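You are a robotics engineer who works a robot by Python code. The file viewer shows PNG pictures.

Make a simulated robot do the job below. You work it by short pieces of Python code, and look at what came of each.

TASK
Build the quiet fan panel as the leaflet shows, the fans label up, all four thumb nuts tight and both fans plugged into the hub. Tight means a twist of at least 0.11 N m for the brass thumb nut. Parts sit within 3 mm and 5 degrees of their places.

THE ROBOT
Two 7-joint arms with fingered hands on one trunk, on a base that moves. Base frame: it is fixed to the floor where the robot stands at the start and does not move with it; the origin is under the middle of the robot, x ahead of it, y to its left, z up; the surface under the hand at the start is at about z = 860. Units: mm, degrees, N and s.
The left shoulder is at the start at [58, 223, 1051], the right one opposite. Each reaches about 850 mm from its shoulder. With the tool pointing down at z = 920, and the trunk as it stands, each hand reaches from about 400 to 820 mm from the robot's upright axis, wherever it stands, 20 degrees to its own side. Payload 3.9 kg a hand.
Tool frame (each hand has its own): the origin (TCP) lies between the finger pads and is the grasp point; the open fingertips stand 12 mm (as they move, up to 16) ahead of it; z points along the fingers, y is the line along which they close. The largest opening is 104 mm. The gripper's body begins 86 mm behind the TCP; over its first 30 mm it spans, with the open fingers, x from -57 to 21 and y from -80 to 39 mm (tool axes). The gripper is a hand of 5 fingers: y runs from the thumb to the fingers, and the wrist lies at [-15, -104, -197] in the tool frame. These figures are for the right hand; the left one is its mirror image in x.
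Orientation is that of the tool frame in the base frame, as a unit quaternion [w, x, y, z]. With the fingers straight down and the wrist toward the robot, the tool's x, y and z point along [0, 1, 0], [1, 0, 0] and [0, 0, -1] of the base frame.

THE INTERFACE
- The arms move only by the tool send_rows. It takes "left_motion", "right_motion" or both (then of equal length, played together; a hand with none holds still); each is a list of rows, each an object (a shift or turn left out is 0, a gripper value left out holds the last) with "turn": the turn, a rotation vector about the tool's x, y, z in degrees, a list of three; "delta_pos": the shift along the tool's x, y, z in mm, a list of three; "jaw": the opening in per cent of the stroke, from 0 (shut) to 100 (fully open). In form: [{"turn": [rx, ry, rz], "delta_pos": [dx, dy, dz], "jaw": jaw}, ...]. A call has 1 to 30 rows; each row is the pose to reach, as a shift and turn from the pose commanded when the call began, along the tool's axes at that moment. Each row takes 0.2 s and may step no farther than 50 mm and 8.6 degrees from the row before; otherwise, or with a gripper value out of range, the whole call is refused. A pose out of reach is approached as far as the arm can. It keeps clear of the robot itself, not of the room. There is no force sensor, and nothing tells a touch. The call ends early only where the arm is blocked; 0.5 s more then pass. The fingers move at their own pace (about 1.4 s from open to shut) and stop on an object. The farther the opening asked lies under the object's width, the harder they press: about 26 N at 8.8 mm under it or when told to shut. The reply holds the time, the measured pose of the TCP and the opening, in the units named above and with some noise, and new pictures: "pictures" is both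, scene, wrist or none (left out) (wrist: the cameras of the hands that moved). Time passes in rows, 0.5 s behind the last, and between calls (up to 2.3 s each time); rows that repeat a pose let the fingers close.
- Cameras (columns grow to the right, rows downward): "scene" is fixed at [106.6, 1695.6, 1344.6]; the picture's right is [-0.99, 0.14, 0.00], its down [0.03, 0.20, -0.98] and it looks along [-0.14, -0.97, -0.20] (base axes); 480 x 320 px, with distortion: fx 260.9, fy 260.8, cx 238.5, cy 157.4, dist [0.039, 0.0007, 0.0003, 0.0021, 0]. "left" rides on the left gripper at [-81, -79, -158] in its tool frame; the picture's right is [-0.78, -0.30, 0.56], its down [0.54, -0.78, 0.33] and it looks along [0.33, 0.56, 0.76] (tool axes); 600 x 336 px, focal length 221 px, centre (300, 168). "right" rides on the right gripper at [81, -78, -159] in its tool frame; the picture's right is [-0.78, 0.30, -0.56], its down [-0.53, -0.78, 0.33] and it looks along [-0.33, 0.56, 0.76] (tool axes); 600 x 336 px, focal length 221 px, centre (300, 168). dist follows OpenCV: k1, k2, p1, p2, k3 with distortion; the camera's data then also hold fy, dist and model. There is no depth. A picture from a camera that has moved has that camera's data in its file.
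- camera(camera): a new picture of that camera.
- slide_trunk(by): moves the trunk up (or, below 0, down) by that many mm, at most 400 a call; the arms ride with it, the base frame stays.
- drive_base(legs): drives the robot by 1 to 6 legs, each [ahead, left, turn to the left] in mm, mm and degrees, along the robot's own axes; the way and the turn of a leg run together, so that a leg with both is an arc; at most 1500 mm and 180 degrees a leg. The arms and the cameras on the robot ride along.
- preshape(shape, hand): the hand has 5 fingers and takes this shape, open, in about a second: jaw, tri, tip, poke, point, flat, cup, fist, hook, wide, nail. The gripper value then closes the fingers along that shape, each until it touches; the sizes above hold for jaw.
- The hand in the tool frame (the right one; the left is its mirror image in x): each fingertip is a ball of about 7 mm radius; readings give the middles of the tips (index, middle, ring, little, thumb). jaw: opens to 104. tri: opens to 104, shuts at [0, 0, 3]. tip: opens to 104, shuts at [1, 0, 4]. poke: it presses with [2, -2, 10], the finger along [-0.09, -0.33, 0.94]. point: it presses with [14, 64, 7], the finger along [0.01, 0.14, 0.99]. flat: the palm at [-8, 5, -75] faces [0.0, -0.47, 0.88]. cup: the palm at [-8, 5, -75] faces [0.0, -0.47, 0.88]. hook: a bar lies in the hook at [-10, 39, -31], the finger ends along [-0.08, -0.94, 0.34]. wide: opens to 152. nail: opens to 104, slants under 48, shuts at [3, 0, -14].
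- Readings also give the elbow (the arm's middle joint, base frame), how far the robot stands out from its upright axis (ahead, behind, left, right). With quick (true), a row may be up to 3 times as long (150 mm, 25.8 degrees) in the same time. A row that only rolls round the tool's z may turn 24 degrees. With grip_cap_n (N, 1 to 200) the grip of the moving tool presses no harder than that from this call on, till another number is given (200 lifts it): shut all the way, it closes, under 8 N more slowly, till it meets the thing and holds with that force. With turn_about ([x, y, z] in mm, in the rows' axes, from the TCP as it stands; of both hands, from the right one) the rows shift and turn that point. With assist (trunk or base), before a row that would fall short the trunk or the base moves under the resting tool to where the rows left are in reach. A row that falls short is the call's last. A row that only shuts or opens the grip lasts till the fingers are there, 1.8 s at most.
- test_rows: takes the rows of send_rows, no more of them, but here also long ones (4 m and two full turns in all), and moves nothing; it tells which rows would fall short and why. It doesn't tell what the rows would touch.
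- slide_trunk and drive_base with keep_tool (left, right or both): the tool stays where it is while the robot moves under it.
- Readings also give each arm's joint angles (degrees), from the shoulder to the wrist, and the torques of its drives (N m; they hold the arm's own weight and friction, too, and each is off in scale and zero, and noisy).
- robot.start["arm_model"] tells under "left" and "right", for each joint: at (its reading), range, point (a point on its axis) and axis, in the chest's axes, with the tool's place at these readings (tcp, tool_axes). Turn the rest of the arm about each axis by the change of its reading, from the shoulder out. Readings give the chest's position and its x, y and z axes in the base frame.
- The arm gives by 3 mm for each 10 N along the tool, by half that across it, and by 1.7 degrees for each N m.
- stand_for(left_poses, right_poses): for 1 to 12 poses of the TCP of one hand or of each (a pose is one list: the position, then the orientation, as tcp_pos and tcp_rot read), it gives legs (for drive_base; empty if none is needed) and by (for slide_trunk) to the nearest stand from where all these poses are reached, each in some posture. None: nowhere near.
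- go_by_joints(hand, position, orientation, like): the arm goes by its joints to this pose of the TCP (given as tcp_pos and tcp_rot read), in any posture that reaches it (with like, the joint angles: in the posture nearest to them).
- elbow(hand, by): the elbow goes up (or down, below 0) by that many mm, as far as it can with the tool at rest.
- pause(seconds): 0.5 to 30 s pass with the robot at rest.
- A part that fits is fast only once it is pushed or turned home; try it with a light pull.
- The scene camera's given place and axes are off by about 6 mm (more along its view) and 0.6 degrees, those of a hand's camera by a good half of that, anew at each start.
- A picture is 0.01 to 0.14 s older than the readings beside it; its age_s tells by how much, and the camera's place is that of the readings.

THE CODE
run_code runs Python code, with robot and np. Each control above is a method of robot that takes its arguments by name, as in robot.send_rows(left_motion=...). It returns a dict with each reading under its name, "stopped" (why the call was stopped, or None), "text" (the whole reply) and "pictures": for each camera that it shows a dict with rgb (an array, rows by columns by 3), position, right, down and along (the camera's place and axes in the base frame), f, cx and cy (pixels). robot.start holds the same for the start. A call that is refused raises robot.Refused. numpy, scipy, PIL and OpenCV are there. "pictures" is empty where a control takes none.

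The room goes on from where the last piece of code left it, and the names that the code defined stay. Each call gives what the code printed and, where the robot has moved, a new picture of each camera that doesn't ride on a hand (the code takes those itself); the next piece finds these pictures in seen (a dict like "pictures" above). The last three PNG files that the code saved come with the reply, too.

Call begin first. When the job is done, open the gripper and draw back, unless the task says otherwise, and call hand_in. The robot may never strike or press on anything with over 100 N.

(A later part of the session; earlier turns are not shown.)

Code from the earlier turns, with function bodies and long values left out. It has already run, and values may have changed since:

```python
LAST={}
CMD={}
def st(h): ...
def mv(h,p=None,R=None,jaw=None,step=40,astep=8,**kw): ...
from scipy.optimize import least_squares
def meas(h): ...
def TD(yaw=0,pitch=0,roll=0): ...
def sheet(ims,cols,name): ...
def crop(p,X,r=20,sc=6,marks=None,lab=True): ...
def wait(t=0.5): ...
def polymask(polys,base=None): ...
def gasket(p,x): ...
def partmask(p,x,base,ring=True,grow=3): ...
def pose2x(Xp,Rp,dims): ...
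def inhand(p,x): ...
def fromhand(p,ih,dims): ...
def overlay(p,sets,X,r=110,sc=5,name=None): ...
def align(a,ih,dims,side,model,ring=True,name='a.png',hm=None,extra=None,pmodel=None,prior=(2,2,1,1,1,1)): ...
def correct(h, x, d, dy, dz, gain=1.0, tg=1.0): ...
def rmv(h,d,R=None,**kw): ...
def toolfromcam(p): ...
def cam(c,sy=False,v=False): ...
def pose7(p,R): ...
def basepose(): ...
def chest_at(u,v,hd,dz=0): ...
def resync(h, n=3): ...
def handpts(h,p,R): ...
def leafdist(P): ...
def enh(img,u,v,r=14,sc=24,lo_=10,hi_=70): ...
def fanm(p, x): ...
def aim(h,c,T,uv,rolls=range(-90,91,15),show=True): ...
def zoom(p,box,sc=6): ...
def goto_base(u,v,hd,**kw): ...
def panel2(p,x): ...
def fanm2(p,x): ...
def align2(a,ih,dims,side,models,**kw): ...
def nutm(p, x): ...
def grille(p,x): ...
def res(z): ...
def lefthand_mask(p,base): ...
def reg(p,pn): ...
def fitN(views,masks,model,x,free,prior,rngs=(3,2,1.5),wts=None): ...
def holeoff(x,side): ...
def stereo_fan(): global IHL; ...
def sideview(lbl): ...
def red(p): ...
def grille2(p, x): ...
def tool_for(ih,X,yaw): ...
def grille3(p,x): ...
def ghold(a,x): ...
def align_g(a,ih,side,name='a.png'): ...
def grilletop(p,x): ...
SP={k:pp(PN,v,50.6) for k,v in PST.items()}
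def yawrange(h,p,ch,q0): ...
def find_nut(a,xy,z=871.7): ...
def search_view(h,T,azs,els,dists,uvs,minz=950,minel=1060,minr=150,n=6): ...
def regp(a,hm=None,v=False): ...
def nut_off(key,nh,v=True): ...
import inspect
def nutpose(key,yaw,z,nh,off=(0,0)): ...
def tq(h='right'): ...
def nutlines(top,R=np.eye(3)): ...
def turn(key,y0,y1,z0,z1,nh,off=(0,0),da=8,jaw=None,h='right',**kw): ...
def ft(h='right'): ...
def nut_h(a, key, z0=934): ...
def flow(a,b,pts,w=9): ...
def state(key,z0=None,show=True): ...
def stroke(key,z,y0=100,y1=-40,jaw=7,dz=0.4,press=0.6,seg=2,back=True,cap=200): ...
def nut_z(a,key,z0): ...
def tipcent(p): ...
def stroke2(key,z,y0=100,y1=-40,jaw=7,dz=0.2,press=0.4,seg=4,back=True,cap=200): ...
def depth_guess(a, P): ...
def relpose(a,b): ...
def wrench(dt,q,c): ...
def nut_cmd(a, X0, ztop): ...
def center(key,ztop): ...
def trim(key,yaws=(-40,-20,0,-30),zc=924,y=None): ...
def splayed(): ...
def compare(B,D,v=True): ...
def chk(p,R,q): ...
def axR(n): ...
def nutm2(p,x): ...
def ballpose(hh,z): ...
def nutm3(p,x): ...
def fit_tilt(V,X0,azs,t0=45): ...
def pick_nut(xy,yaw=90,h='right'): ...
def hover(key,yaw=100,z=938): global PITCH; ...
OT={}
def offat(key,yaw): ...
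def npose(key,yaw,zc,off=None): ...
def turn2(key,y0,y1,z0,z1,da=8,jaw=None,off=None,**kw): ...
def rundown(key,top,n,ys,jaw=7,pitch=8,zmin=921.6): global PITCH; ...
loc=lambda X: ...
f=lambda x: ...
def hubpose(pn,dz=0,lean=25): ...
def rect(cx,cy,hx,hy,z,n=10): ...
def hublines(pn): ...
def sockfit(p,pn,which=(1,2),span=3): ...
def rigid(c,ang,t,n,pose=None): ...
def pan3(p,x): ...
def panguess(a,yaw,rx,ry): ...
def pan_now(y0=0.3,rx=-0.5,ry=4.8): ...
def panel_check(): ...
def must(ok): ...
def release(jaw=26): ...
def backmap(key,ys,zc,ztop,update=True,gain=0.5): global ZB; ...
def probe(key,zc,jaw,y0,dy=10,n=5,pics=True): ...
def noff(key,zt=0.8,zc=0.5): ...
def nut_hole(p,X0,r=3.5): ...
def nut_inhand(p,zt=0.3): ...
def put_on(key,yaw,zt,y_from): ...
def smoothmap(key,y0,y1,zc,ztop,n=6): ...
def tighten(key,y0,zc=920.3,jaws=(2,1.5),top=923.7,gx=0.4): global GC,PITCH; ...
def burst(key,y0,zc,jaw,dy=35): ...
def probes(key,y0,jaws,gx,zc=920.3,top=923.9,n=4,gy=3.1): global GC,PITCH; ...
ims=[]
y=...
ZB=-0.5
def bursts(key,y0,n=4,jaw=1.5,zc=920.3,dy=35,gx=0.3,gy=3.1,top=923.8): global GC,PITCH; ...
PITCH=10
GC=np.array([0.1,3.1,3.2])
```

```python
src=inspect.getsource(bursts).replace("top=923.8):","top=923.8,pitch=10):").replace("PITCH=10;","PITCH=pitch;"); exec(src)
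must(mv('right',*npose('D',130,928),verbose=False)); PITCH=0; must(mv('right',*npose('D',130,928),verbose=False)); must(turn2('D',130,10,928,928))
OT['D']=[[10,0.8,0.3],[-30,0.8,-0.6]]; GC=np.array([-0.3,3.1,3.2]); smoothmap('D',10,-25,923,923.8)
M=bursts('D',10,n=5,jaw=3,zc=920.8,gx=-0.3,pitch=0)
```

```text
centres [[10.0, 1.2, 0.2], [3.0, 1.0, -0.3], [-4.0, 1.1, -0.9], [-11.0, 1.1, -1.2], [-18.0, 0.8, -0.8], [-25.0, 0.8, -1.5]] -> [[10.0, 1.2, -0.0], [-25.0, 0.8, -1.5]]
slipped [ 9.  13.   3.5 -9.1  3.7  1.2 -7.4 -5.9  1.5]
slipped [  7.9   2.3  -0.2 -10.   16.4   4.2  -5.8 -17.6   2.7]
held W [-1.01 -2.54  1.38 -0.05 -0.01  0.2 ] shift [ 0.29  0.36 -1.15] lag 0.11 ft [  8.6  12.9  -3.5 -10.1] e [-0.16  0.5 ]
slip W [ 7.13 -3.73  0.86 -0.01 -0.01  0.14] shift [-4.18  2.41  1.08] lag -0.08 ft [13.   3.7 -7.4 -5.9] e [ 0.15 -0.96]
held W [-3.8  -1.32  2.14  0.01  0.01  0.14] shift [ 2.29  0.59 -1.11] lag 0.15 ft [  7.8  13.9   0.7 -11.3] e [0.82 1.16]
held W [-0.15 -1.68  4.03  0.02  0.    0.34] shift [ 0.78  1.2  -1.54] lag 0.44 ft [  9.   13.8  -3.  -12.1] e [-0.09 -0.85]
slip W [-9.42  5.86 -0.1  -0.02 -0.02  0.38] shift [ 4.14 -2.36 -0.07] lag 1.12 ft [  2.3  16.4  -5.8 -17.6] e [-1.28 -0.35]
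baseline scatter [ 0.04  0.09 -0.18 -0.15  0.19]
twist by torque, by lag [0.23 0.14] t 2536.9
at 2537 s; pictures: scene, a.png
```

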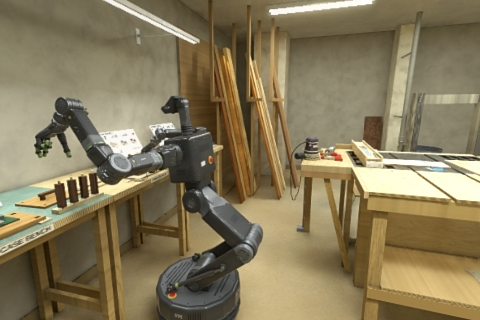

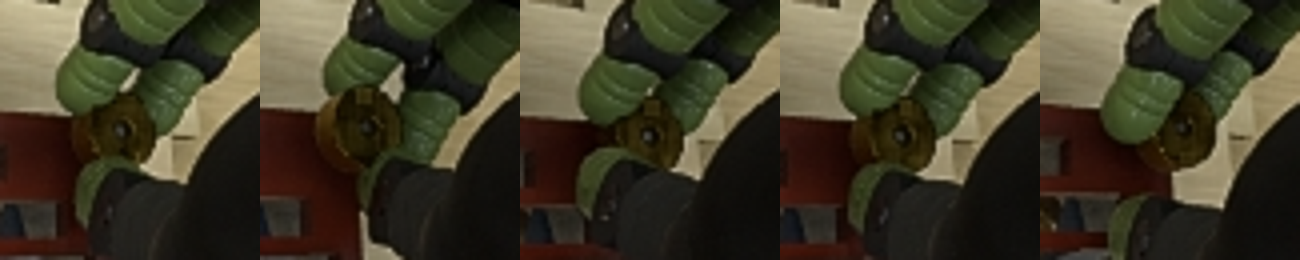

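```python
must(mv('right',*npose('D',10,928),verbose=False)); OT['D']=[[10,1.0,0],[95,-0.3,1.2],[130,-1.3,0.8]]; must(turn2('D',10,132,928,928)); PITCH=10; GC=np.array([0.0,3.0,3.2]); must(mv('right',*npose('D',132,925),verbose=False))
ALLD=[]
def pairs(key,y0,jaw,reps,gx,zc=920.3,top=923.8,n=4,gy=3.0,dy=10):
    global GC,PITCH
    GC=np.array([gx,gy,3.2]); PITCH=10; out=[]; ims=[]
    for r in range(reps):
        smoothmap(key,y0,y0-dy*n,922,top,n=5)
        B=probe(key,zc-ZB,None,y0,n=n,dy=dy); D=probe(key,zc-ZB,jaw,y0,n=n,dy=dy)
        for b,d in zip(B,D):
            W=wrench(d['tq']-b['tq'],d['q'],GC); x=relpose(b['pic'],d['pic'])[0]; R=TD(d['y'],PITCH)
            out.append(np.r_[y0-d['y'],W[[0,1,2,5]],x[5]/1.7,(R.T@x[:3])[0],d['ft'][[1,4,6,7]],(d['tq']-b['tq'])[6]]); ims.append(zoom(d['pic'],(265,175,330,240),3))
    out=np.array(out); print(' turn  Fx  Fy  Fz  Mz  lag  shiftx  iy my tx ty dq7'); print(out); g=(out[:,0]>15)&(out[:,7]>5)&(out[:,8]>5)&(out[:,10]<-7.5)
    print('mean',out[g][:,[1,4,5]].mean(0),'se',out[g][:,[1,4,5]].std(0)/np.sqrt(g.sum()),g.sum(),'t',LAST['time_s']); sheet(ims,8,'a.png'); return out
o=pairs('D',132,2,4,0.0); ALLD.append(o)
```

```text
centres [[132.0, -1.2, 1.1], [122.0, -1.1, 1.5], [112.0, -1.1, 2.5], [102.0, -0.4, 1.9], [92.0, 0.5, 1.2]] -> [[132.0, -1.4, 1.3], [92.0, 0.0, 1.9]]
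centres [[132.0, -3.3, 0.7], [122.0, -2.5, 2.0], [112.0, -2.6, 1.4], [102.0, -1.8, 1.9], [92.0, -1.3, 1.9]] -> [[132.0, -3.2, 0.9], [92.0, -1.4, 2.0]]
centres [[132.0, -1.7, 2.4], [122.0, -1.5, 3.4], [112.0, -0.7, 2.7], [102.0, -0.5, 2.6], [92.0, 0.1, 3.8]] -> [[132.0, -1.7, 2.4], [92.0, 0.1, 3.2]]
centres [[132.0, -1.0, 2.4], [122.0, -1.2, 2.3], [112.0, -0.6, 3.7], [102.0, -0.6, 3.4], [92.0, -0.0, 3.5]] -> [[132.0, -1.2, 2.4], [92.0, -0.2, 3.6]]
 turn  Fx  Fy  Fz  Mz  lag  shiftx  iy my tx ty dq7
[[ 10.     0.35   1.2   -0.57  -0.09   0.09  -0.46  12.3    9.6   -3.7  -11.7    0.  ]
 [ 20.     2.5    0.82  -0.13   0.07  -0.11  -0.71  12.4    9.    -3.4  -10.9    0.14]
 [ 30.     1.26   1.5    0.13   0.04   0.1   -1.75  12.2    9.    -0.5  -10.7    0.09]
 [ 40.     0.85   2.21   1.28   0.13   0.06  -1.18  11.9    9.    -1.9  -11.1    0.14]
 [ 10.     0.56   1.81   0.74  -0.12   0.17  -0.11  11.1   10.6   -3.2  -10.5   -0.05]
 [ 20.    -1.74   0.4   -0.32  -0.04   0.12   1.46   9.6   12.2    1.4  -11.1   -0.06]
 [ 30.     0.2    0.57  -0.46   0.17  -0.02   0.2    7.4   13.4   -1.4  -11.6    0.16]
 [ 40.    -2.5    0.92   2.46   0.34   0.26   2.95   9.9   13.    -3.5  -11.3    0.1 ]
 [ 10.     0.43   2.6    0.3   -0.04   0.18  -1.21   9.5   11.    -2.5  -11.3   -0.02]
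 [ 20.    -1.28   4.79   1.94   0.08   0.12   1.3    9.1   12.     0.7  -11.     0.02]
 [ 30.    -2.95   5.05   2.76   0.25   0.24   2.23   8.3   13.2   -1.5  -11.     0.1 ]
 [ 40.    -3.77   3.37   2.87   0.32   0.19   2.2    8.5   13.2   -2.9  -11.4    0.08]
 [ 10.     1.08   1.23  -0.45  -0.08   0.17  -0.6   10.7   11.5   -3.1  -10.7    0.01]
 [ 20.    -0.88   1.78  -0.1   -0.08   0.1   -0.61  12.6   10.3   -3.1  -10.7   -0.07]
 [ 30.     0.72   2.35   3.49   0.12   0.14  -0.14  11.4   11.4   -0.8  -11.8    0.08]
 [ 40.    -0.3    4.65   3.08   0.13  -0.01   0.17  10.9   11.1   -2.1  -11.2    0.09]]
mean [-0.66  0.13  0.1 ] se [0.52 0.04 0.03] 12 t 2624.0
at 2624 s; pictures: scene, a.png
```

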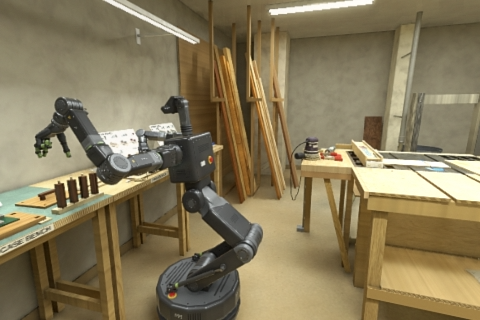

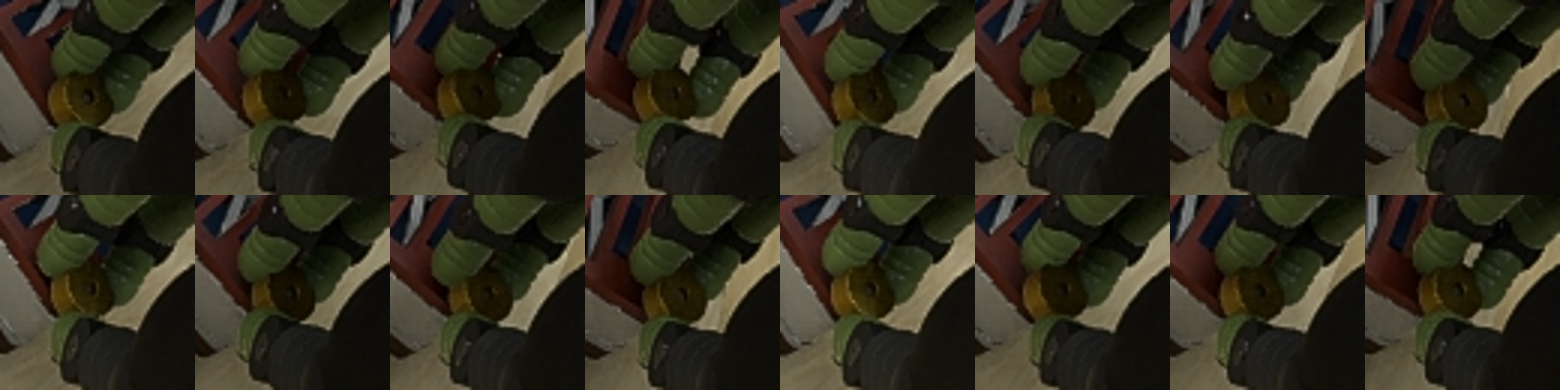

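```python
o=pairs('D',132,1.5,3,-0.1,dy=15); ALLD.append(o)
```

```text
centres [[132.0, -2.3, 2.4], [117.0, -2.0, 3.2], [102.0, -1.1, 2.2], [87.0, -0.9, 2.5], [72.0, 0.0, 3.2]] -> [[132.0, -2.4, 2.4], [72.0, -0.1, 2.9]]
slipped [ 6.1 13.9  3.7 -9.3  0.4 -1.9 -5.5 -6.6  0.1]
centres [[132.0, -3.6, 3.0], [117.0, -2.8, 2.7], [102.0, -2.4, 2.9], [87.0, -2.1, 3.0], [72.0, -2.0, 2.3]] -> [[132.0, -3.3, 3.0], [72.0, -1.8, 2.6]]
centres [[132.0, -3.6, 2.5], [117.0, -3.4, 3.2], [102.0, -2.5, 3.3], [87.0, -1.8, 2.5], [72.0, -0.7, 3.2]] -> [[132.0, -3.8, 2.8], [72.0, -1.0, 3.2]]
slipped [15.9  9.8  3.1 -8.6  0.4 -1.8 -2.7 -7.8  1.1]
 turn  Fx  Fy  Fz  Mz  lag  shiftx  iy my tx ty dq7
[[ 15.     2.01   4.16   0.25  -0.01   0.06  -1.55  11.8    8.4   -2.9  -10.     0.07]
 [ 30.     7.16   0.82  -1.21   0.06  -0.03  -3.29  14.2    5.4   -3.9   -9.3    0.34]
 [ 45.    11.06  -0.92  -0.47  -0.11  -0.26  -5.21  13.9    0.4   -5.5   -6.6    0.32]
 [ 15.     1.42   3.46   1.3    0.17   0.23  -0.53   9.8   10.1   -3.9   -9.5    0.21]
 [ 30.     5.91   3.62   0.39   0.2    0.12  -1.87  10.6    8.    -3.3  -10.2    0.37]
 [ 45.     4.68   2.37   1.48   0.1    0.24  -2.49   9.6   10.    -2.8  -10.5    0.25]
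 [ 60.    11.2    0.38   0.09   0.41  -0.06  -4.31  13.1    9.2   -2.2  -10.5    0.67]
 [ 15.     1.86  -1.05   2.4    0.21  -0.07  -1.47   9.7   11.    -1.7  -11.9    0.16]
 [ 30.     0.45   2.91   2.24   0.14   0.43   0.55  10.3    9.9   -5.1  -11.1    0.11]
 [ 45.    11.72   2.31   1.68  -0.15  -0.4   -5.22   9.8    0.4   -2.7   -7.8    0.32]]
mean [5.88 0.18 0.14] se [1.56 0.05 0.08] 5 t 2694.4
at 2694 s; pictures: scene, a.png
```

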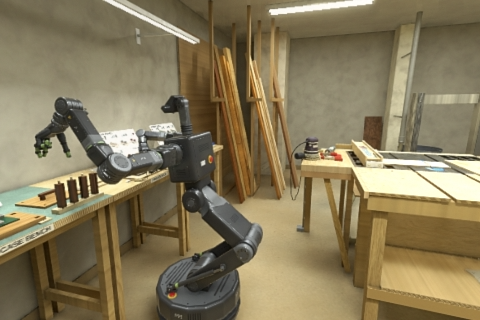

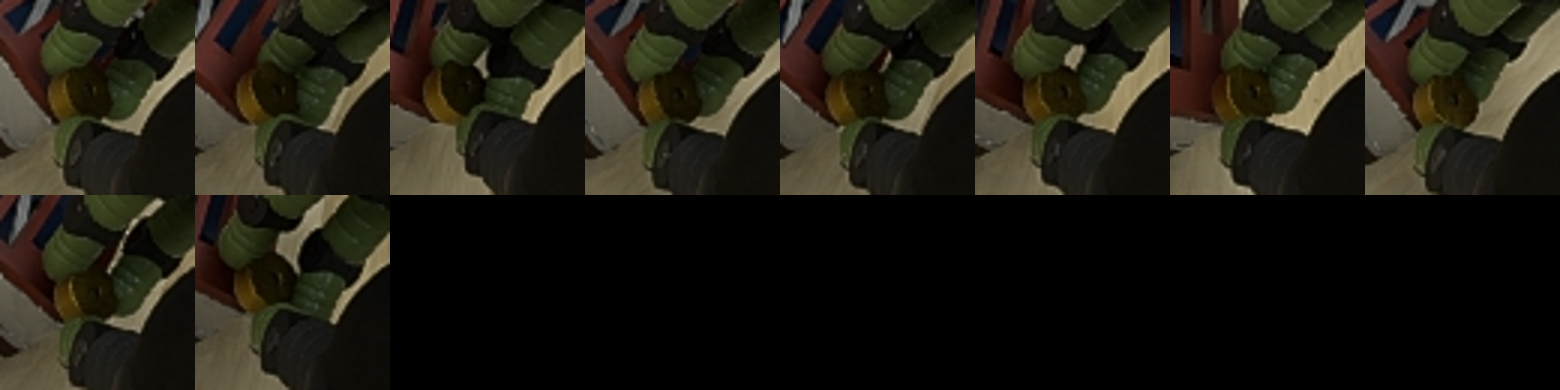

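```python
def steered(key,y0,jaw,zc=920.3,n=5,dy=10):
    must(mv('right',*npose(key,y0,zc-ZB),verbose=False)); must(mv('right',jaw=6,grip_cap_n=200,verbose=False)); wait(0.5)
    D=[]; y=y0; g0=GC[0]; ok=True
    for i in range(n):
        f=ft(); asym=f[1]-f[4]+(1.5 if i else 1.0)
        if abs(asym)>1.8: GC[0]-=np.clip(0.22*asym,-0.9,0.9)
        must(turn2(key,y,y-dy,zc-ZB,zc-ZB,da=5,jaw=jaw)); y-=dy; D.append(dict(y=y,tq=tq(),q=LAST['right_joint angles'],ft=ft(),pic=cam('right'),gx=GC[0]))
        if splayed() or min(ft()[1],ft()[4])<5: ok=False; break
    release(); must(turn2(key,y,y0,zc-ZB+1.5,zc-ZB+1.5)); GC[0]=g0
    return D,ok
def finish(key,y0,jaw=1.5,gx=-0.3,gy=3.0,top=923.8,zc=920.3,tries=4,need=1):
    global GC,PITCH
    PITCH=10; ims=[]; good=0
    for r in range(tries):
        GC=np.array([gx,gy,3.2]); smoothmap(key,y0,y0-50,922,top,n=6)
        B=probe(key,zc-ZB,None,y0); D,ok=steered(key,y0,jaw,zc); out=[]
        for b,d in zip(B,D):
            W=wrench(d['tq']-b['tq'],d['q'],GC); x=relpose(b['pic'],d['pic'])[0]
            out.append(np.r_[y0-d['y'],W[[0,1,2,5]],x[5]/1.7,d['gx'],d['ft'][[1,4,6,7]]]); ims.append(zoom(d['pic'],(265,175,330,240),3))
        out=np.array(out); print(' turn Fx Fy Fz Mz lag gx iy my tx ty',ok); print(out)
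        if ok:
            m=out[2:,4:6].mean(0); print('twist',m); good+=1
            if good>=need and m.mean()>0.135: break
    sheet(ims,10,'a.png'); print('t',LAST['time_s']); return ok
finish('D',132,need=2)
```

```text
centres [[132.0, -4.2, 2.8], [122.0, -3.7, 3.3], [112.0, -3.1, 3.9], [102.0, -2.2, 3.7], [92.0, -2.0, 3.4], [82.0, -1.4, 3.3]] -> [[132.0, -4.2, 3.2], [82.0, -1.4, 3.5]]
slipped [14.  13.1  4.8 -8.7  4.   1.3 -4.6 -4.8  0.4]
 turn Fx Fy Fz Mz lag gx iy my tx ty False
[[ 10.    -1.1    0.83   1.87   0.28   0.1   -0.3   10.3   11.1   -1.6  -12.4 ]
 [ 20.     1.34   6.19   4.56  -0.13   0.06  -0.3    8.7    5.5   -3.3  -10.1 ]
 [ 30.    13.48   8.12   4.98   0.15   0.03  -1.2   13.1    4.    -4.6   -4.8 ]]
centres [[132.0, -4.2, 2.8], [122.0, -3.3, 3.2], [112.0, -2.9, 3.3], [102.0, -2.9, 2.8], [92.0, -1.8, 3.2], [82.0, -1.7, 3.1]] -> [[132.0, -3.9, 3.0], [82.0, -1.6, 3.2]]
slipped [  7.6   9.2   3.4 -10.    0.5  -0.9  15.8  10.2  -6.9]
 turn Fx Fy Fz Mz lag gx iy my tx ty False
[[ 10.     0.93   3.91   0.86   0.01   0.07  -0.3   10.1   10.7   -2.4  -12.1 ]
 [ 20.     0.42   4.2    3.41   0.06   0.03  -0.3    9.7    8.9   -3.9  -11.4 ]
 [ 30.    -1.07   4.19   1.95   0.18   0.22  -0.81   9.7   10.5   -4.2  -10.9 ]
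 [ 40.     7.55   0.89   1.13   0.29   0.03  -0.81  11.1    8.5   -2.9  -10.8 ]
 [ 50.     8.14  -5.14  -0.27   0.06  -0.11  -1.71   9.2    0.5   15.8   10.2 ]]
centres [[132.0, -3.7, 2.7], [122.0, -3.0, 2.9], [112.0, -2.4, 2.0], [102.0, -2.0, 2.1], [92.0, -1.5, 2.5], [82.0, -0.2, 1.6]] -> [[132.0, -3.6, 2.8], [82.0, -0.7, 1.7]]
slipped [ 12.5  10.    4.4 -11.8  -0.7  -2.   -4.  -10.3   2.3]
 turn Fx Fy Fz Mz lag gx iy my tx ty False
[[ 10.     4.13   0.86   1.49   0.     0.17  -0.96   9.7    8.9   -4.2  -11.5 ]
 [ 20.     6.91   3.95   1.08   0.01   0.11  -1.47  10.    -0.7   -4.   -10.3 ]]
centres [[132.0, -4.0, 2.2], [122.0, -3.6, 2.4], [112.0, -3.8, 2.1], [102.0, -2.4, 2.2], [92.0, -2.0, 1.6], [82.0, -1.9, 1.5]] -> [[132.0, -4.0, 2.4], [82.0, -1.7, 1.6]]
slipped [ 12.5  13.1   3.4 -10.    5.5   0.6  -5.   -5.7   0.3]
 turn Fx Fy Fz Mz lag gx iy my tx ty False
[[ 10.     5.74   4.58   0.58  -0.01   0.19  -1.2   12.4    8.5   -3.9  -10.7 ]
 [ 20.     7.8    3.42   1.83   0.08   0.07  -2.1   12.4    8.5   -2.8  -11.2 ]
 [ 30.     6.72   2.88   2.3    0.05   0.29  -3.    11.9    8.9   -2.7  -10.6 ]
 [ 40.    12.19   2.81   0.42   0.24  -0.01  -3.9    7.4    9.4   -3.6  -10.  ]
 [ 50.    11.56   5.08   3.6    0.06   0.03  -3.9   13.1    5.5   -5.    -5.7 ]]
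t 2790.9
at 2791 s; pictures: scene, a.png
```

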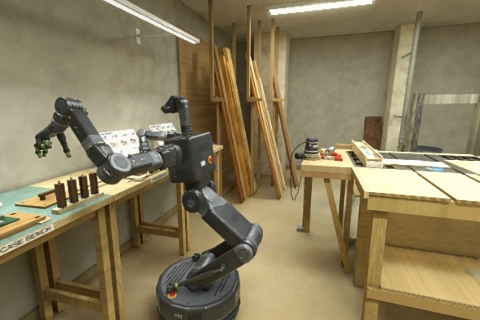

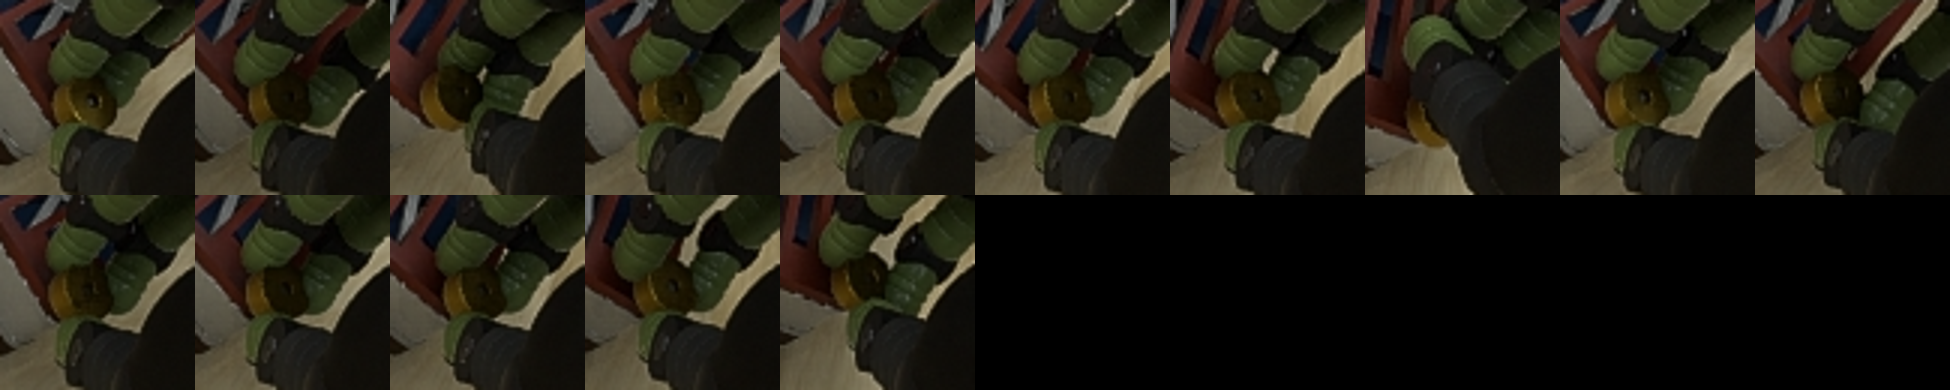

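```python
must(rmv('right',[0,0,50],step=10,verbose=False)); x,a,b,c=panel_check()
PITCH=10; GC=np.array([-0.4,3.0,3.2]); p,R=npose('D',132,960); must(mv('right',[560,0,975],TD(70),verbose=False)); must(mv('right',p,R,verbose=False)); must(mv('right',*npose('D',132,932),step=10,verbose=False)); print(); smoothmap('D',132,92,930,923.8,n=5)
o=pairs('D',132,2.2,2,-0.6); ALLD.append(o)
```

```text
pic 1128 tool [521.94 -10.26 987.48] -cmd [ 1.94 -0.26 -2.52] [ 0.37 -0.3  -0.15]
pic 1129 tool [522.08 -39.87 977.25] -cmd [ 2.08  0.13 -2.75] [ 0.25 -0.34 -0.17]
pic 1130 tool [521.65 120.32 982.65] -cmd [ 1.65  0.32 -2.35] [-0.39 -0.23 -0.49]
[527.79  84.65 871.58   0.4    0.01   0.14  42.85 -89.15  89.15 159.25   2.  ] 0.3207845607580081
FL [437.49 243.27 859.83] BL [615.78 244.53 859.38] BR [618.02 -73.96 859.34] FR [439.73 -75.22 859.79] 
centres [[132.0, -3.7, 2.2], [122.0, -4.3, 3.4], [112.0, -3.5, 3.8], [102.0, -2.5, 3.5], [92.0, -2.4, 3.9]] -> [[132.0, -3.9, 3.1], [92.0, -2.5, 3.9]]
centres [[132.0, -5.1, 3.3], [122.0, -4.7, 3.0], [112.0, -3.1, 3.8], [102.0, -2.7, 3.9], [92.0, -2.1, 3.6]] -> [[132.0, -5.1, 3.3], [92.0, -2.0, 3.8]]
centres [[132.0, -4.4, 2.3], [122.0, -4.2, 3.1], [112.0, -2.8, 3.2], [102.0, -2.1, 3.8], [92.0, -1.6, 3.9]] -> [[132.0, -4.4, 2.5], [92.0, -1.5, 4.0]]
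 turn  Fx  Fy  Fz  Mz  lag  shiftx  iy my tx ty dq7
[[ 10.    -0.91   0.69   3.17   0.12  -0.03   0.28   8.6   12.3   -3.2  -11.5    0.02]
 [ 20.    -2.04   1.88   4.51   0.25   0.09   0.81   9.2   11.6   -0.9  -12.     0.1 ]
 [ 30.    -1.56   1.03   1.35   0.07   0.09   0.93   8.7   12.8   -1.5  -13.1    0.  ]
 [ 40.    -3.31   2.46   2.77   0.29   0.06   2.03   8.7   13.3   -3.7  -13.6    0.08]
 [ 10.     2.92   2.98   1.04   0.14   0.19  -0.96  12.4   10.1   -2.6  -11.4    0.23]
 [ 20.     3.25   3.87   1.65   0.07   0.2   -0.36  12.4   12.1    0.   -11.1    0.18]
 [ 30.    -1.75   3.46   2.51   0.35   0.11   0.69  11.4   12.9   -1.4  -11.3    0.16]
 [ 40.     0.27   4.5    0.48   0.34  -0.08  -0.19  10.8    9.3   -1.4  -11.3    0.3 ]]
mean [-0.86  0.23  0.08] se [0.86 0.05 0.03] 6 t 2850.3
at 2850 s; pictures: scene, b.png, a.png
```

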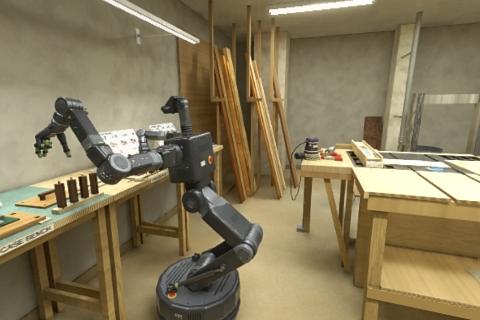

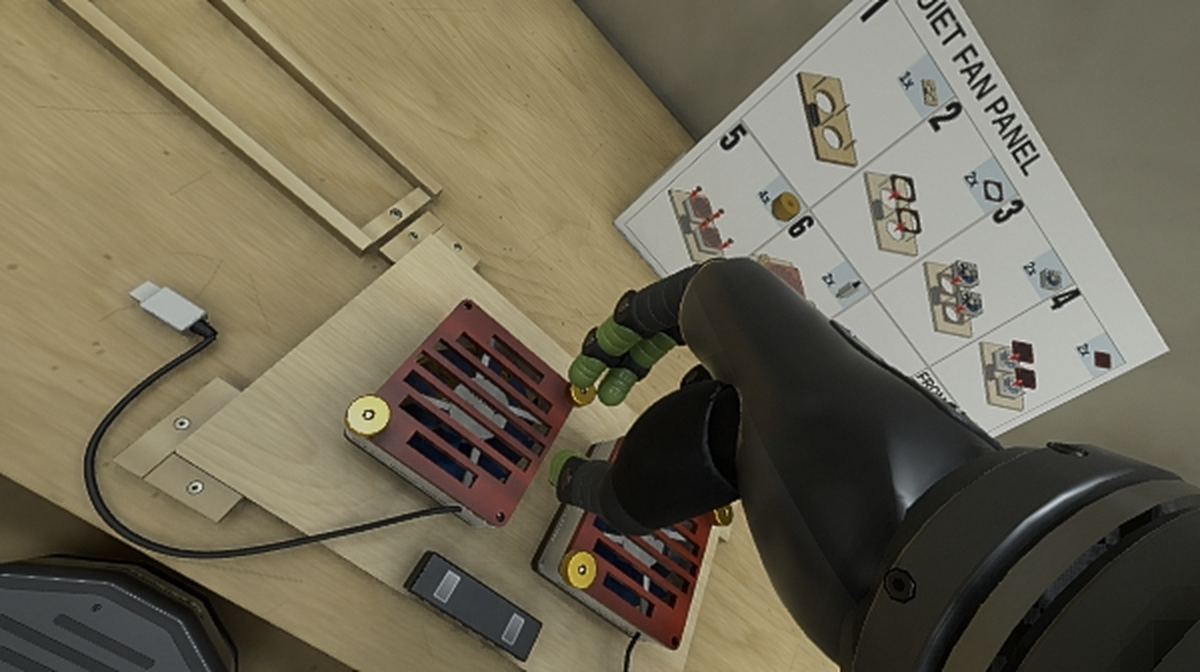

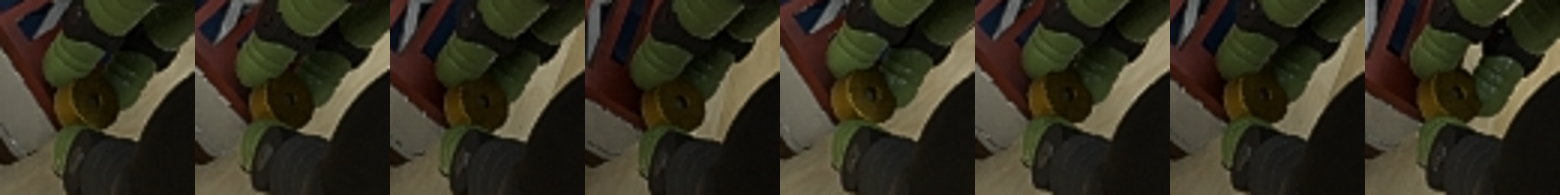

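```python
def smoothmap(key,y0,y1,zc,ztop,n=6):
    global ZB
    T=[];Z=[];P=[]; y=y0; must(mv('right',*npose(key,y,zc+1-ZB),verbose=False))
    for yy in list(np.linspace(y0,y1,n)):
        if yy!=y: must(turn2(key,y,yy,zc+1-ZB,zc+1-ZB)); y=yy
        a=cam('right'); Z.append((a['tool'][0][2]+a['toolread'][0][2]+meas('right')[0][2])/3-CMD['right'][0][2]); P.append((a,y,CMD['right']))
    zb=np.mean(Z); keep=CMD['right']
    for a,y,c in P:
        CMD['right']=c; X=nut_cmd(a,SP[key][:2]+offat(key,y),ztop-zb); T.append([y,*(X[:2]-SP[key][:2])])
    CMD['right']=keep; T=np.array(T); ym=(y0+y1)/2; C=[]
    for k in (1,2):
        s=least_squares(lambda c:np.r_[c[0]+c[1]*(T[:,0]-ym)/25-T[:,k],0.3*c[1]],[np.median(T[:,k]),0],loss='cauchy',f_scale=0.4); C.append(s.x)
    must(turn2(key,y1,y0,zc+1-ZB,zc+1-ZB)); ZB=0.3*ZB+0.7*zb
    OT[key]=[[y,*[c[0]+c[1]*(y-ym)/25 for c in C]] for y in (y0,y1)]; print('Z',np.round(Z,1),'ZB %.2f'%ZB,'centres',np.round(OT[key],1).tolist(),'scatter %.2f'%np.std(T[:,1]-np.interp(T[:,0],[y1,y0],[OT[key][1][1],OT[key][0][1]])))
ZB=-2.3; o=pairs('D',132,2,3,-0.2,zc=920.5); ALLD.append(o)
```

```text
Z [-2.6 -2.5 -2.1 -2.8 -2.2] ZB -2.38 centres [[132.0, -4.2, 1.4], [92.0, -2.9, 2.5]] scatter 0.33
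Z [-2.3 -1.9 -2.  -2.4 -2.5] ZB -2.29 centres [[132.0, -3.0, 1.4], [92.0, -2.1, 1.4]] scatter 0.24
Z [-1.3 -3.  -2.8 -2.  -2.7] ZB -2.34 centres [[132.0, -2.7, 0.7], [92.0, -1.7, 1.8]] scatter 0.47
 turn  Fx  Fy  Fz  Mz  lag  shiftx  iy my tx ty dq7
[[ 10.    -2.09   0.44  -1.88  -0.08  -0.1   -0.25   9.5   11.7   -0.6  -10.9   -0.09]
 [ 20.    -1.34   0.59  -0.57   0.04   0.22   0.64  10.5   13.    -1.4  -12.1   -0.04]
 [ 30.    -0.61   1.25  -0.78   0.13   0.07   1.23   9.    12.2   -4.1  -12.     0.08]
 [ 40.    -0.76   1.47  -0.69  -0.06   0.14   1.24   9.    12.2   -2.8  -12.3   -0.04]
 [ 10.    -1.89   2.38   0.33  -0.03  -0.09   0.72   9.8   13.1    0.   -11.6   -0.06]
 [ 20.    -2.49   1.43   0.73   0.01   0.17   0.66   9.1   13.1   -2.6  -11.2   -0.11]
 [ 30.    -4.34   2.65   1.08   0.2    0.19   1.81   7.    14.1   -4.6  -11.1    0.01]
 [ 40.    -2.8    0.31  -0.83   0.06   0.09   1.     7.    14.1   -4.6  -11.1    0.  ]
 [ 10.    -1.77   0.01  -1.37   0.02   0.09   0.89  10.2   11.     0.   -10.4    0.02]
 [ 20.    -6.49   3.05   0.51   0.09   0.06   2.12   9.2   12.5   -3.    -9.3   -0.13]
 [ 30.    -5.83   0.25  -3.12  -0.12   0.33   2.31   6.7   14.4   -3.8  -10.9   -0.24]
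 [ 40.    -6.83   2.56  -0.11   0.34   0.32   3.27   5.6   13.8   -3.8  -10.9   -0.02]]
mean [-3.5   0.08  0.18] se [0.77 0.04 0.03] 9 t 2911.3
at 2911 s; pictures: scene, a.png
```

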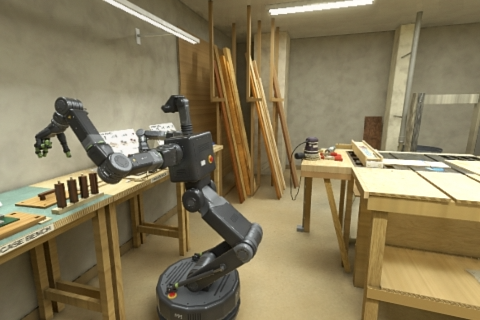

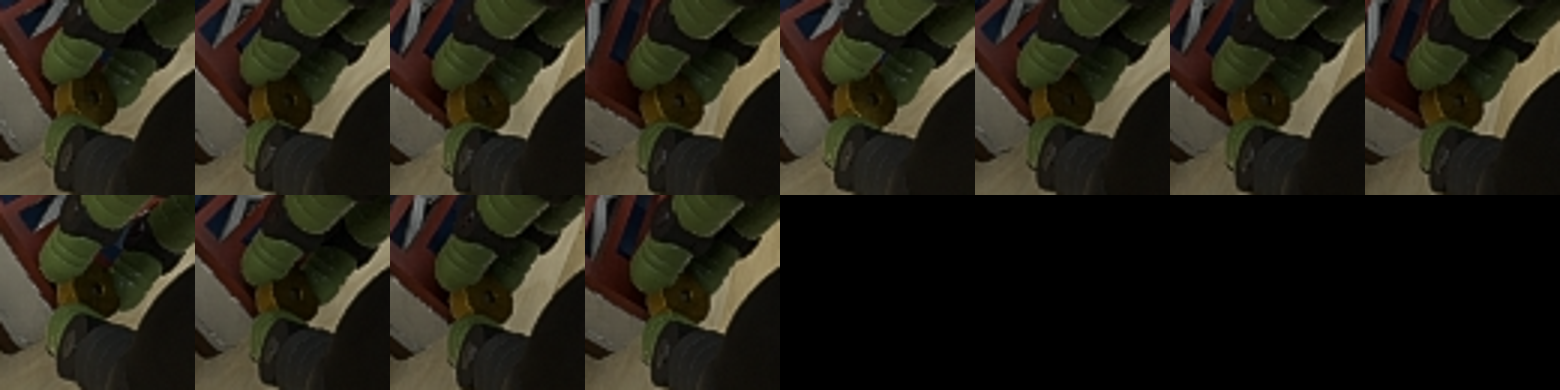

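```python
o=pairs('D',132,0.8,3,0.5,zc=920.4); ALLD.append(o)
```

```text
Z [-1.7 -1.5 -2.6 -1.7 -1.6] ZB -1.97 centres [[132.0, -2.4, 1.7], [92.0, -1.5, 1.9]] scatter 0.24
Z [-2.3 -2.1 -2.1 -3.1 -1.8] ZB -2.20 centres [[132.0, -3.3, 1.0], [92.0, -3.0, 1.4]] scatter 0.26
Z [-2.7 -2.6 -2.3 -1.8 -1.7] ZB -2.20 centres [[132.0, -4.0, 1.2], [92.0, -3.3, 1.7]] scatter 0.22
 turn  Fx  Fy  Fz  Mz  lag  shiftx  iy my tx ty dq7
[[ 10.    -0.12  -0.78  -1.2    0.05  -0.02  -0.54  12.8    9.2   -2.1  -10.9   -0.01]
 [ 20.     0.74   0.83  -0.82  -0.06   0.08  -1.48  12.1    9.2   -2.8   -9.6    0.03]
 [ 30.     7.02   1.58  -1.43   0.09   0.2   -3.8   12.7    4.9   -2.7   -9.2    0.36]
 [ 10.     2.05   3.    -0.78   0.08   0.06  -1.05  11.7   11.5   -1.8  -10.6    0.14]
 [ 20.     3.01   2.28  -0.34   0.04  -0.02  -1.3   12.9   11.5   -4.3  -10.4    0.19]
 [ 30.     4.34   2.5   -0.27   0.02   0.01  -1.44  12.1   11.5   -4.2   -9.2    0.21]
 [ 40.     3.36   3.06  -0.24   0.03   0.01  -0.52  13.8    8.7    4.5  -10.1    0.23]
 [ 10.    -0.52   1.15   0.3   -0.01   0.25   0.68  11.3   12.7   -2.   -12.    -0.01]
 [ 20.     0.68   2.39  -1.55  -0.09  -0.04   0.92  10.8   12.4   -2.9  -10.6    0.05]
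 [ 30.    -1.94   2.64  -2.72   0.12   0.21   0.71  11.1   11.2   -3.3  -10.7    0.08]
 [ 40.    -1.9    3.5   -1.89   0.17   0.2    0.98  11.7   11.2   -4.   -10.7    0.12]]
mean [1.18 0.03 0.06] se [0.88 0.03 0.04] 7 t 2970.4
at 2970 s; pictures: scene, a.png
```

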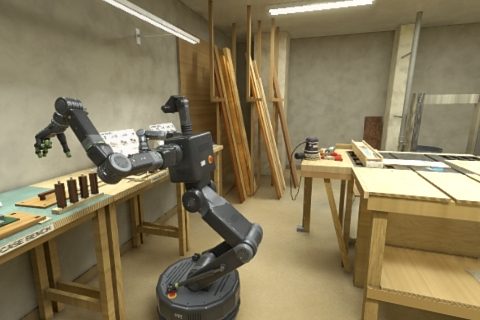

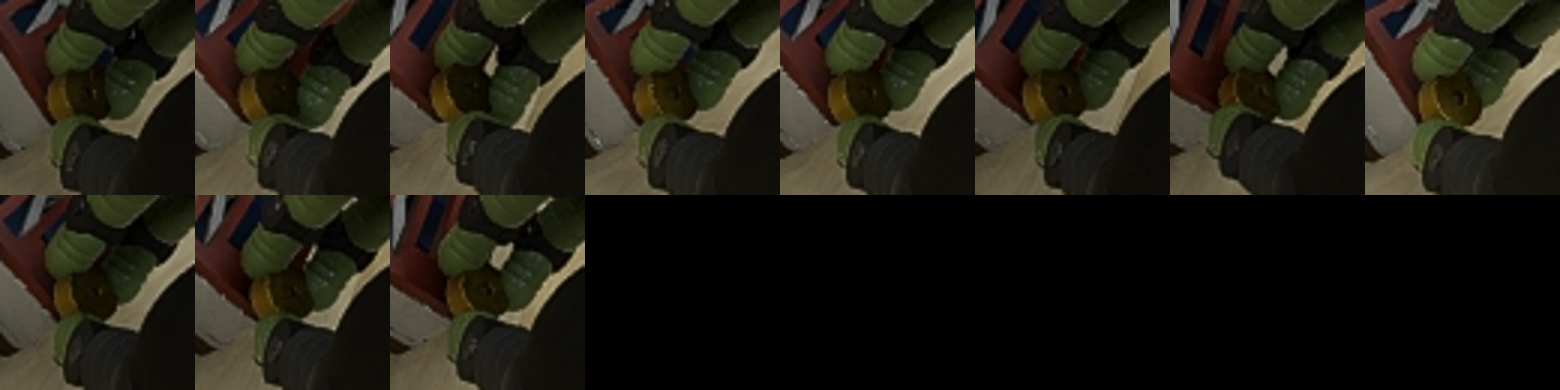

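```python
must(rmv('right',[0,0,25],step=10,verbose=False))
Rf=TD(60); th=np.array([0.3,-34,2.3]); ex=Rf[:,0]; ey=Rf[:,1]
c0=np.array([*(SP['D'][:2]+[-1.5,1.0]),0])+3.8*ey
def tpose(s,z): return c0+s*ex+[0,0,z-ZB]-Rf@th
must(mv('right',tpose(0,950),Rf,jaw=50,verbose=False)); wait(0.5); print(ft())
def drag(z,ss=(-7,-3,1,4,7,3,-1,-4,-7)):
    out=[]; must(mv('right',tpose(0,z),step=3,verbose=False))
    for s in ss:
        must(mv('right',tpose(s,z),step=1.5,verbose=False)); out.append(np.r_[s,tq(),ft()[6:]])
    must(mv('right',tpose(-2,z),step=2,verbose=False)); must(mv('right',tpose(0,938),step=3,verbose=False)); return np.array(out)
B0=drag(935); q_=LAST['right_joint angles']; D0=drag(927.5)
for b,d in zip(B0,D0):
    W=wrench(d[1:8]-b[1:8],q_,th+[0,0,8]); print(d[0],'F',W[:3],'ratio %.2f'%(W[0]/W[2]),'thumb',d[8:]-B0[:,8:].mean(0))
```

```text
[  8.8  33.3   4.2  -9.2  32.8   3.2   1.1 -34.    2.7]
-7.0 F [-4.22  1.7   9.41] ratio -0.45 thumb [ 1.9 -0.5 -0.2]
-3.0 F [-3.34  0.57  9.68] ratio -0.34 thumb [-3.4 -0.5  0.5]
1.0 F [0.26 0.92 9.55] ratio 0.03 thumb [-3.8  0.8  0.4]
4.0 F [ 4.92 -0.48  9.9 ] ratio 0.50 thumb [-3.8  0.8  0.4]
7.0 F [ 9.21 -0.28  9.67] ratio 0.95 thumb [-3.8  0.8  0.4]
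3.0 F [ 9.2  -0.31  9.42] ratio 0.98 thumb [-0.8 -0.1 -0.3]
-1.0 F [ 6.75 -0.24  9.19] ratio 0.73 thumb [ 1.2 -0.4  0.4]
-4.0 F [1.61 0.69 9.85] ratio 0.16 thumb [ 1.2 -0.4  0.4]
-7.0 F [-2.49  0.21  8.88] ratio -0.28 thumb [ 1.2 -0.4  0.4]
at 2999 s; pictures: scene
```

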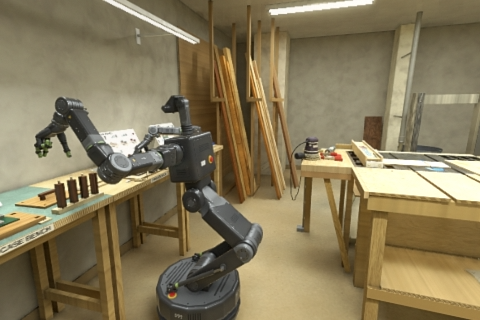

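```python
def longfinish(key,y0,jaws=(3,2),gx=0.0,gy=3.0,top=923.8,zc=920.5,span=75,tries=4):
    global GC,PITCH
    PITCH=10; GC=np.array([gx,gy,3.2]); ims=[]; k=0
    for r in range(tries):
        jaw=jaws[min(k,len(jaws)-1)]; smoothmap(key,y0,y0-span,922,top,n=6)
        R_=[]
        for j in (None,jaw):
            must(mv('right',*npose(key,y0,zc-ZB),verbose=False)); D=[]; y=y0
            if j is not None: must(mv('right',jaw=7,grip_cap_n=200,verbose=False))
            for y1 in (y0-span+30,y0-span+15,y0-span):
                must(turn2(key,y,y1,zc-ZB,zc-ZB,da=5,jaw=j)); y=y1; D.append(dict(y=y,tq=tq(),q=LAST['right_joint angles'],ft=ft(),pic=cam('right')))
                bad=j is not None and (splayed() or min(ft()[1],ft()[4])<5)
                if bad: break
            if j is not None: release()
            must(turn2(key,y,y0,zc-ZB+1.5,zc-ZB+1.5)); R_.append(D)
        out=[]
        for b,d in zip(*R_):
            W=wrench(d['tq']-b['tq'],d['q'],GC); x=relpose(b['pic'],d['pic'])[0]
            out.append(np.r_[y0-d['y'],W[[0,1,2,5]],x[5]/1.7,d['ft'][[1,4,6,7]]]); ims.append(zoom(d['pic'],(265,175,330,240),3))
        print('jaw',jaw,'gx %.1f'%GC[0],'SLIPPED' if bad else 'held','| turn Fx Fy Fz Mz lag iy my tx ty'); print(np.array(out))
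        f=R_[1][-1]['ft']
        if bad: GC[0]+=-0.5 if f[4]<f[1] else 0.5
        else:
            k+=1
            if k>=len(jaws): break
    sheet(ims,6,'a.png'); print('t',LAST['time_s']); return not bad
PITCH=10; GC=np.array([0,3.0,3.2]); OT['D']=[[132,-3.8,1.2],[57,-2,2]]
must(mv('right',npose('D',60,945)[0],TD(60),jaw=26,verbose=False)); must(mv('right',*npose('D',132,945),verbose=False)); must(mv('right',*npose('D',132,928),step=8,verbose=False))
print(longfinish('D',132))
```

```text
Z [-2.7 -2.4 -2.4 -1.5 -1.9 -2.3] ZB -2.21 centres [[132.0, -3.3, 0.4], [57.0, -1.6, 1.7]] scatter 0.30
jaw 3 gx 0.0 held | turn Fx Fy Fz Mz lag iy my tx ty
[[ 45.    -1.22   0.57  -0.21   0.25   0.09   9.9   11.7   -5.1   -9.9 ]
 [ 60.    -1.53   0.75  -1.03   0.25   0.22  10.1   11.7   -3.7  -10.6 ]
 [ 75.    -4.62   0.6   -0.24   0.15   0.3    7.8   13.2    5.1   -8.6 ]]
Z [-2.4 -2.1 -2.4 -2.9 -2.4 -1.9] ZB -2.32 centres [[132.0, -3.2, 1.0], [57.0, -0.8, 1.8]] scatter 0.20
slipped [10.  12.1  5.2 -8.3  1.9  1.3 -7.4 -6.2  1.5]
jaw 2 gx 0.0 SLIPPED | turn Fx Fy Fz Mz lag iy my tx ty
[[45.    7.27 -0.34 -1.52  0.1  -0.03 13.7   5.6  -4.5  -8.4 ]
 [60.    8.17  0.4  -0.52  0.2  -0.24 12.1   1.9  -7.4  -6.2 ]]
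Z [-4.6 -2.8 -2.6 -2.2 -3.6 -3.6] ZB -2.95 centres [[132.0, -4.9, 0.9], [57.0, -2.9, 1.2]] scatter 0.32
slipped [ 7.7  4.8  2.3 -9.3 11.9  4.2  9.2 -1.3 -1. ]
jaw 2 gx -0.5 SLIPPED | turn Fx Fy Fz Mz lag iy my tx ty
[[45.   -6.14 -3.04 -1.65  0.05  0.06  4.8  11.9   9.2  -1.3 ]]
Z [-3.1 -3.3 -2.4 -2.7 -3.  -3.4] ZB -2.96 centres [[132.0, -3.5, -0.4], [57.0, -1.5, 0.0]] scatter 0.18
jaw 2 gx 0.0 held | turn Fx Fy Fz Mz lag iy my tx ty
[[ 45.    -2.35   0.32  -1.28   0.2    0.15   9.2   14.6   -0.1   -9.3 ]
 [ 60.    -2.25   0.48   0.02   0.32   0.2   12.6   13.3   -0.1  -10.8 ]
 [ 75.     3.8    2.14  -0.5    0.1    0.01  15.2    8.7    0.7   -9.2 ]]
t 3111.0
True
at 3111 s; pictures: scene, a.png
```

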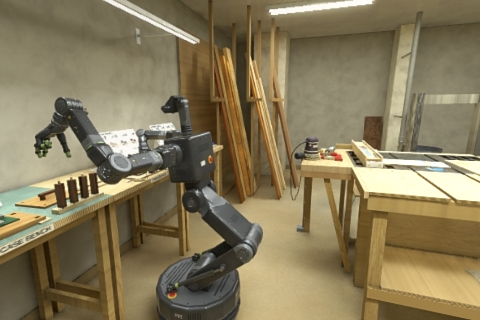

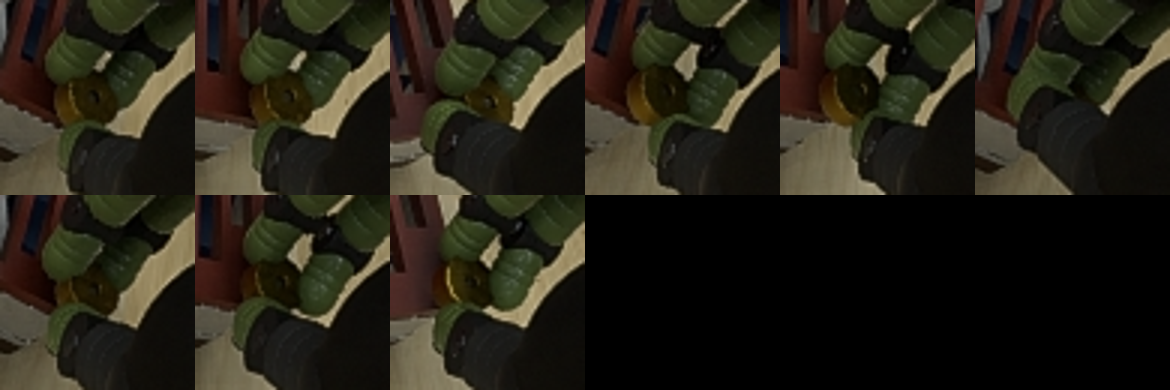

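```python
def goto_nut(key,y0,off):
    global PITCH,GC
    PITCH=10; GC=np.array([0,3.0,3.2]); OT[key]=[[y0,*off],[y0-75,*off]]
    p0,R0=CMD['right']; must(mv('right',[p0[0],p0[1],965],step=10,verbose=False))
    p,R=npose(key,y0,962); yc=np.degrees(np.arctan2(R0[1,1],R0[0,1]))
    must(mv('right',(p+[p0[0],p0[1],965])/2,TD((yc+y0)/2,10),verbose=False)); must(mv('right',p,R,jaw=27,verbose=False))
    smoothmap(key,y0,y0-75,931,923.8,n=5)
goto_nut('B',133,(-2.5,0.5)); print(longfinish('B',133,jaws=(3,2.5)))
```

```text
Z [-3.4 -2.8 -2.3 -0.9 -2.4] ZB -2.53 centres [[133.0, -4.2, 0.8], [58.0, -4.0, -0.1]] scatter 0.40
Z [-3.  -2.6 -3.1 -2.  -2.  -1.8] ZB -2.47 centres [[133.0, -5.4, 0.9], [58.0, -3.2, 0.8]] scatter 0.20
slipped [ 7.8  6.2  3.  -8.8  9.   2.2 10.5  4.9 -2.5]
jaw 3 gx 0.0 SLIPPED | turn Fx Fy Fz Mz lag iy my tx ty
[[45.    0.2   1.95 -3.23  0.09  0.09  8.7  12.5  -4.7  -9.8 ]
 [60.   -3.   -7.8  -1.44  0.1   0.07  6.2   9.   10.5   4.9 ]]
Z [-2.3 -1.9 -3.4 -2.9 -2.3 -3.6] ZB -2.65 centres [[133.0, -4.3, -0.4], [58.0, -2.5, 0.1]] scatter 0.15
jaw 3 gx 0.5 held | turn Fx Fy Fz Mz lag iy my tx ty
[[ 45.    -0.49   1.06  -2.45   0.22   0.24   9.7   11.6   -4.1  -10.2 ]
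 [ 60.    -4.41   0.27  -0.43   0.16   0.18   9.1   11.6    8.9   -7.6 ]
 [ 75.    -8.06   2.14  -1.28   0.26   0.31   5.5   13.2    4.2   -8.7 ]]
Z [-3.  -2.4 -3.1 -2.9 -3.1 -2.7] ZB -2.81 centres [[133.0, -4.0, -0.3], [58.0, -2.7, -0.4]] scatter 0.25
jaw 2.5 gx 0.5 held | turn Fx Fy Fz Mz lag iy my tx ty
[[ 45.    -0.89   0.15  -0.79   0.08   0.44  10.9   11.3   -1.8  -11.3 ]
 [ 60.    -2.41   0.38  -1.04   0.18   0.23  10.7   11.3   -2.6  -10.7 ]
 [ 75.     2.91  -1.03  -3.17   0.17   0.28  12.1    9.2   -2.   -11.9 ]]
t 3203.6
True
at 3204 s; pictures: scene, a.png
```

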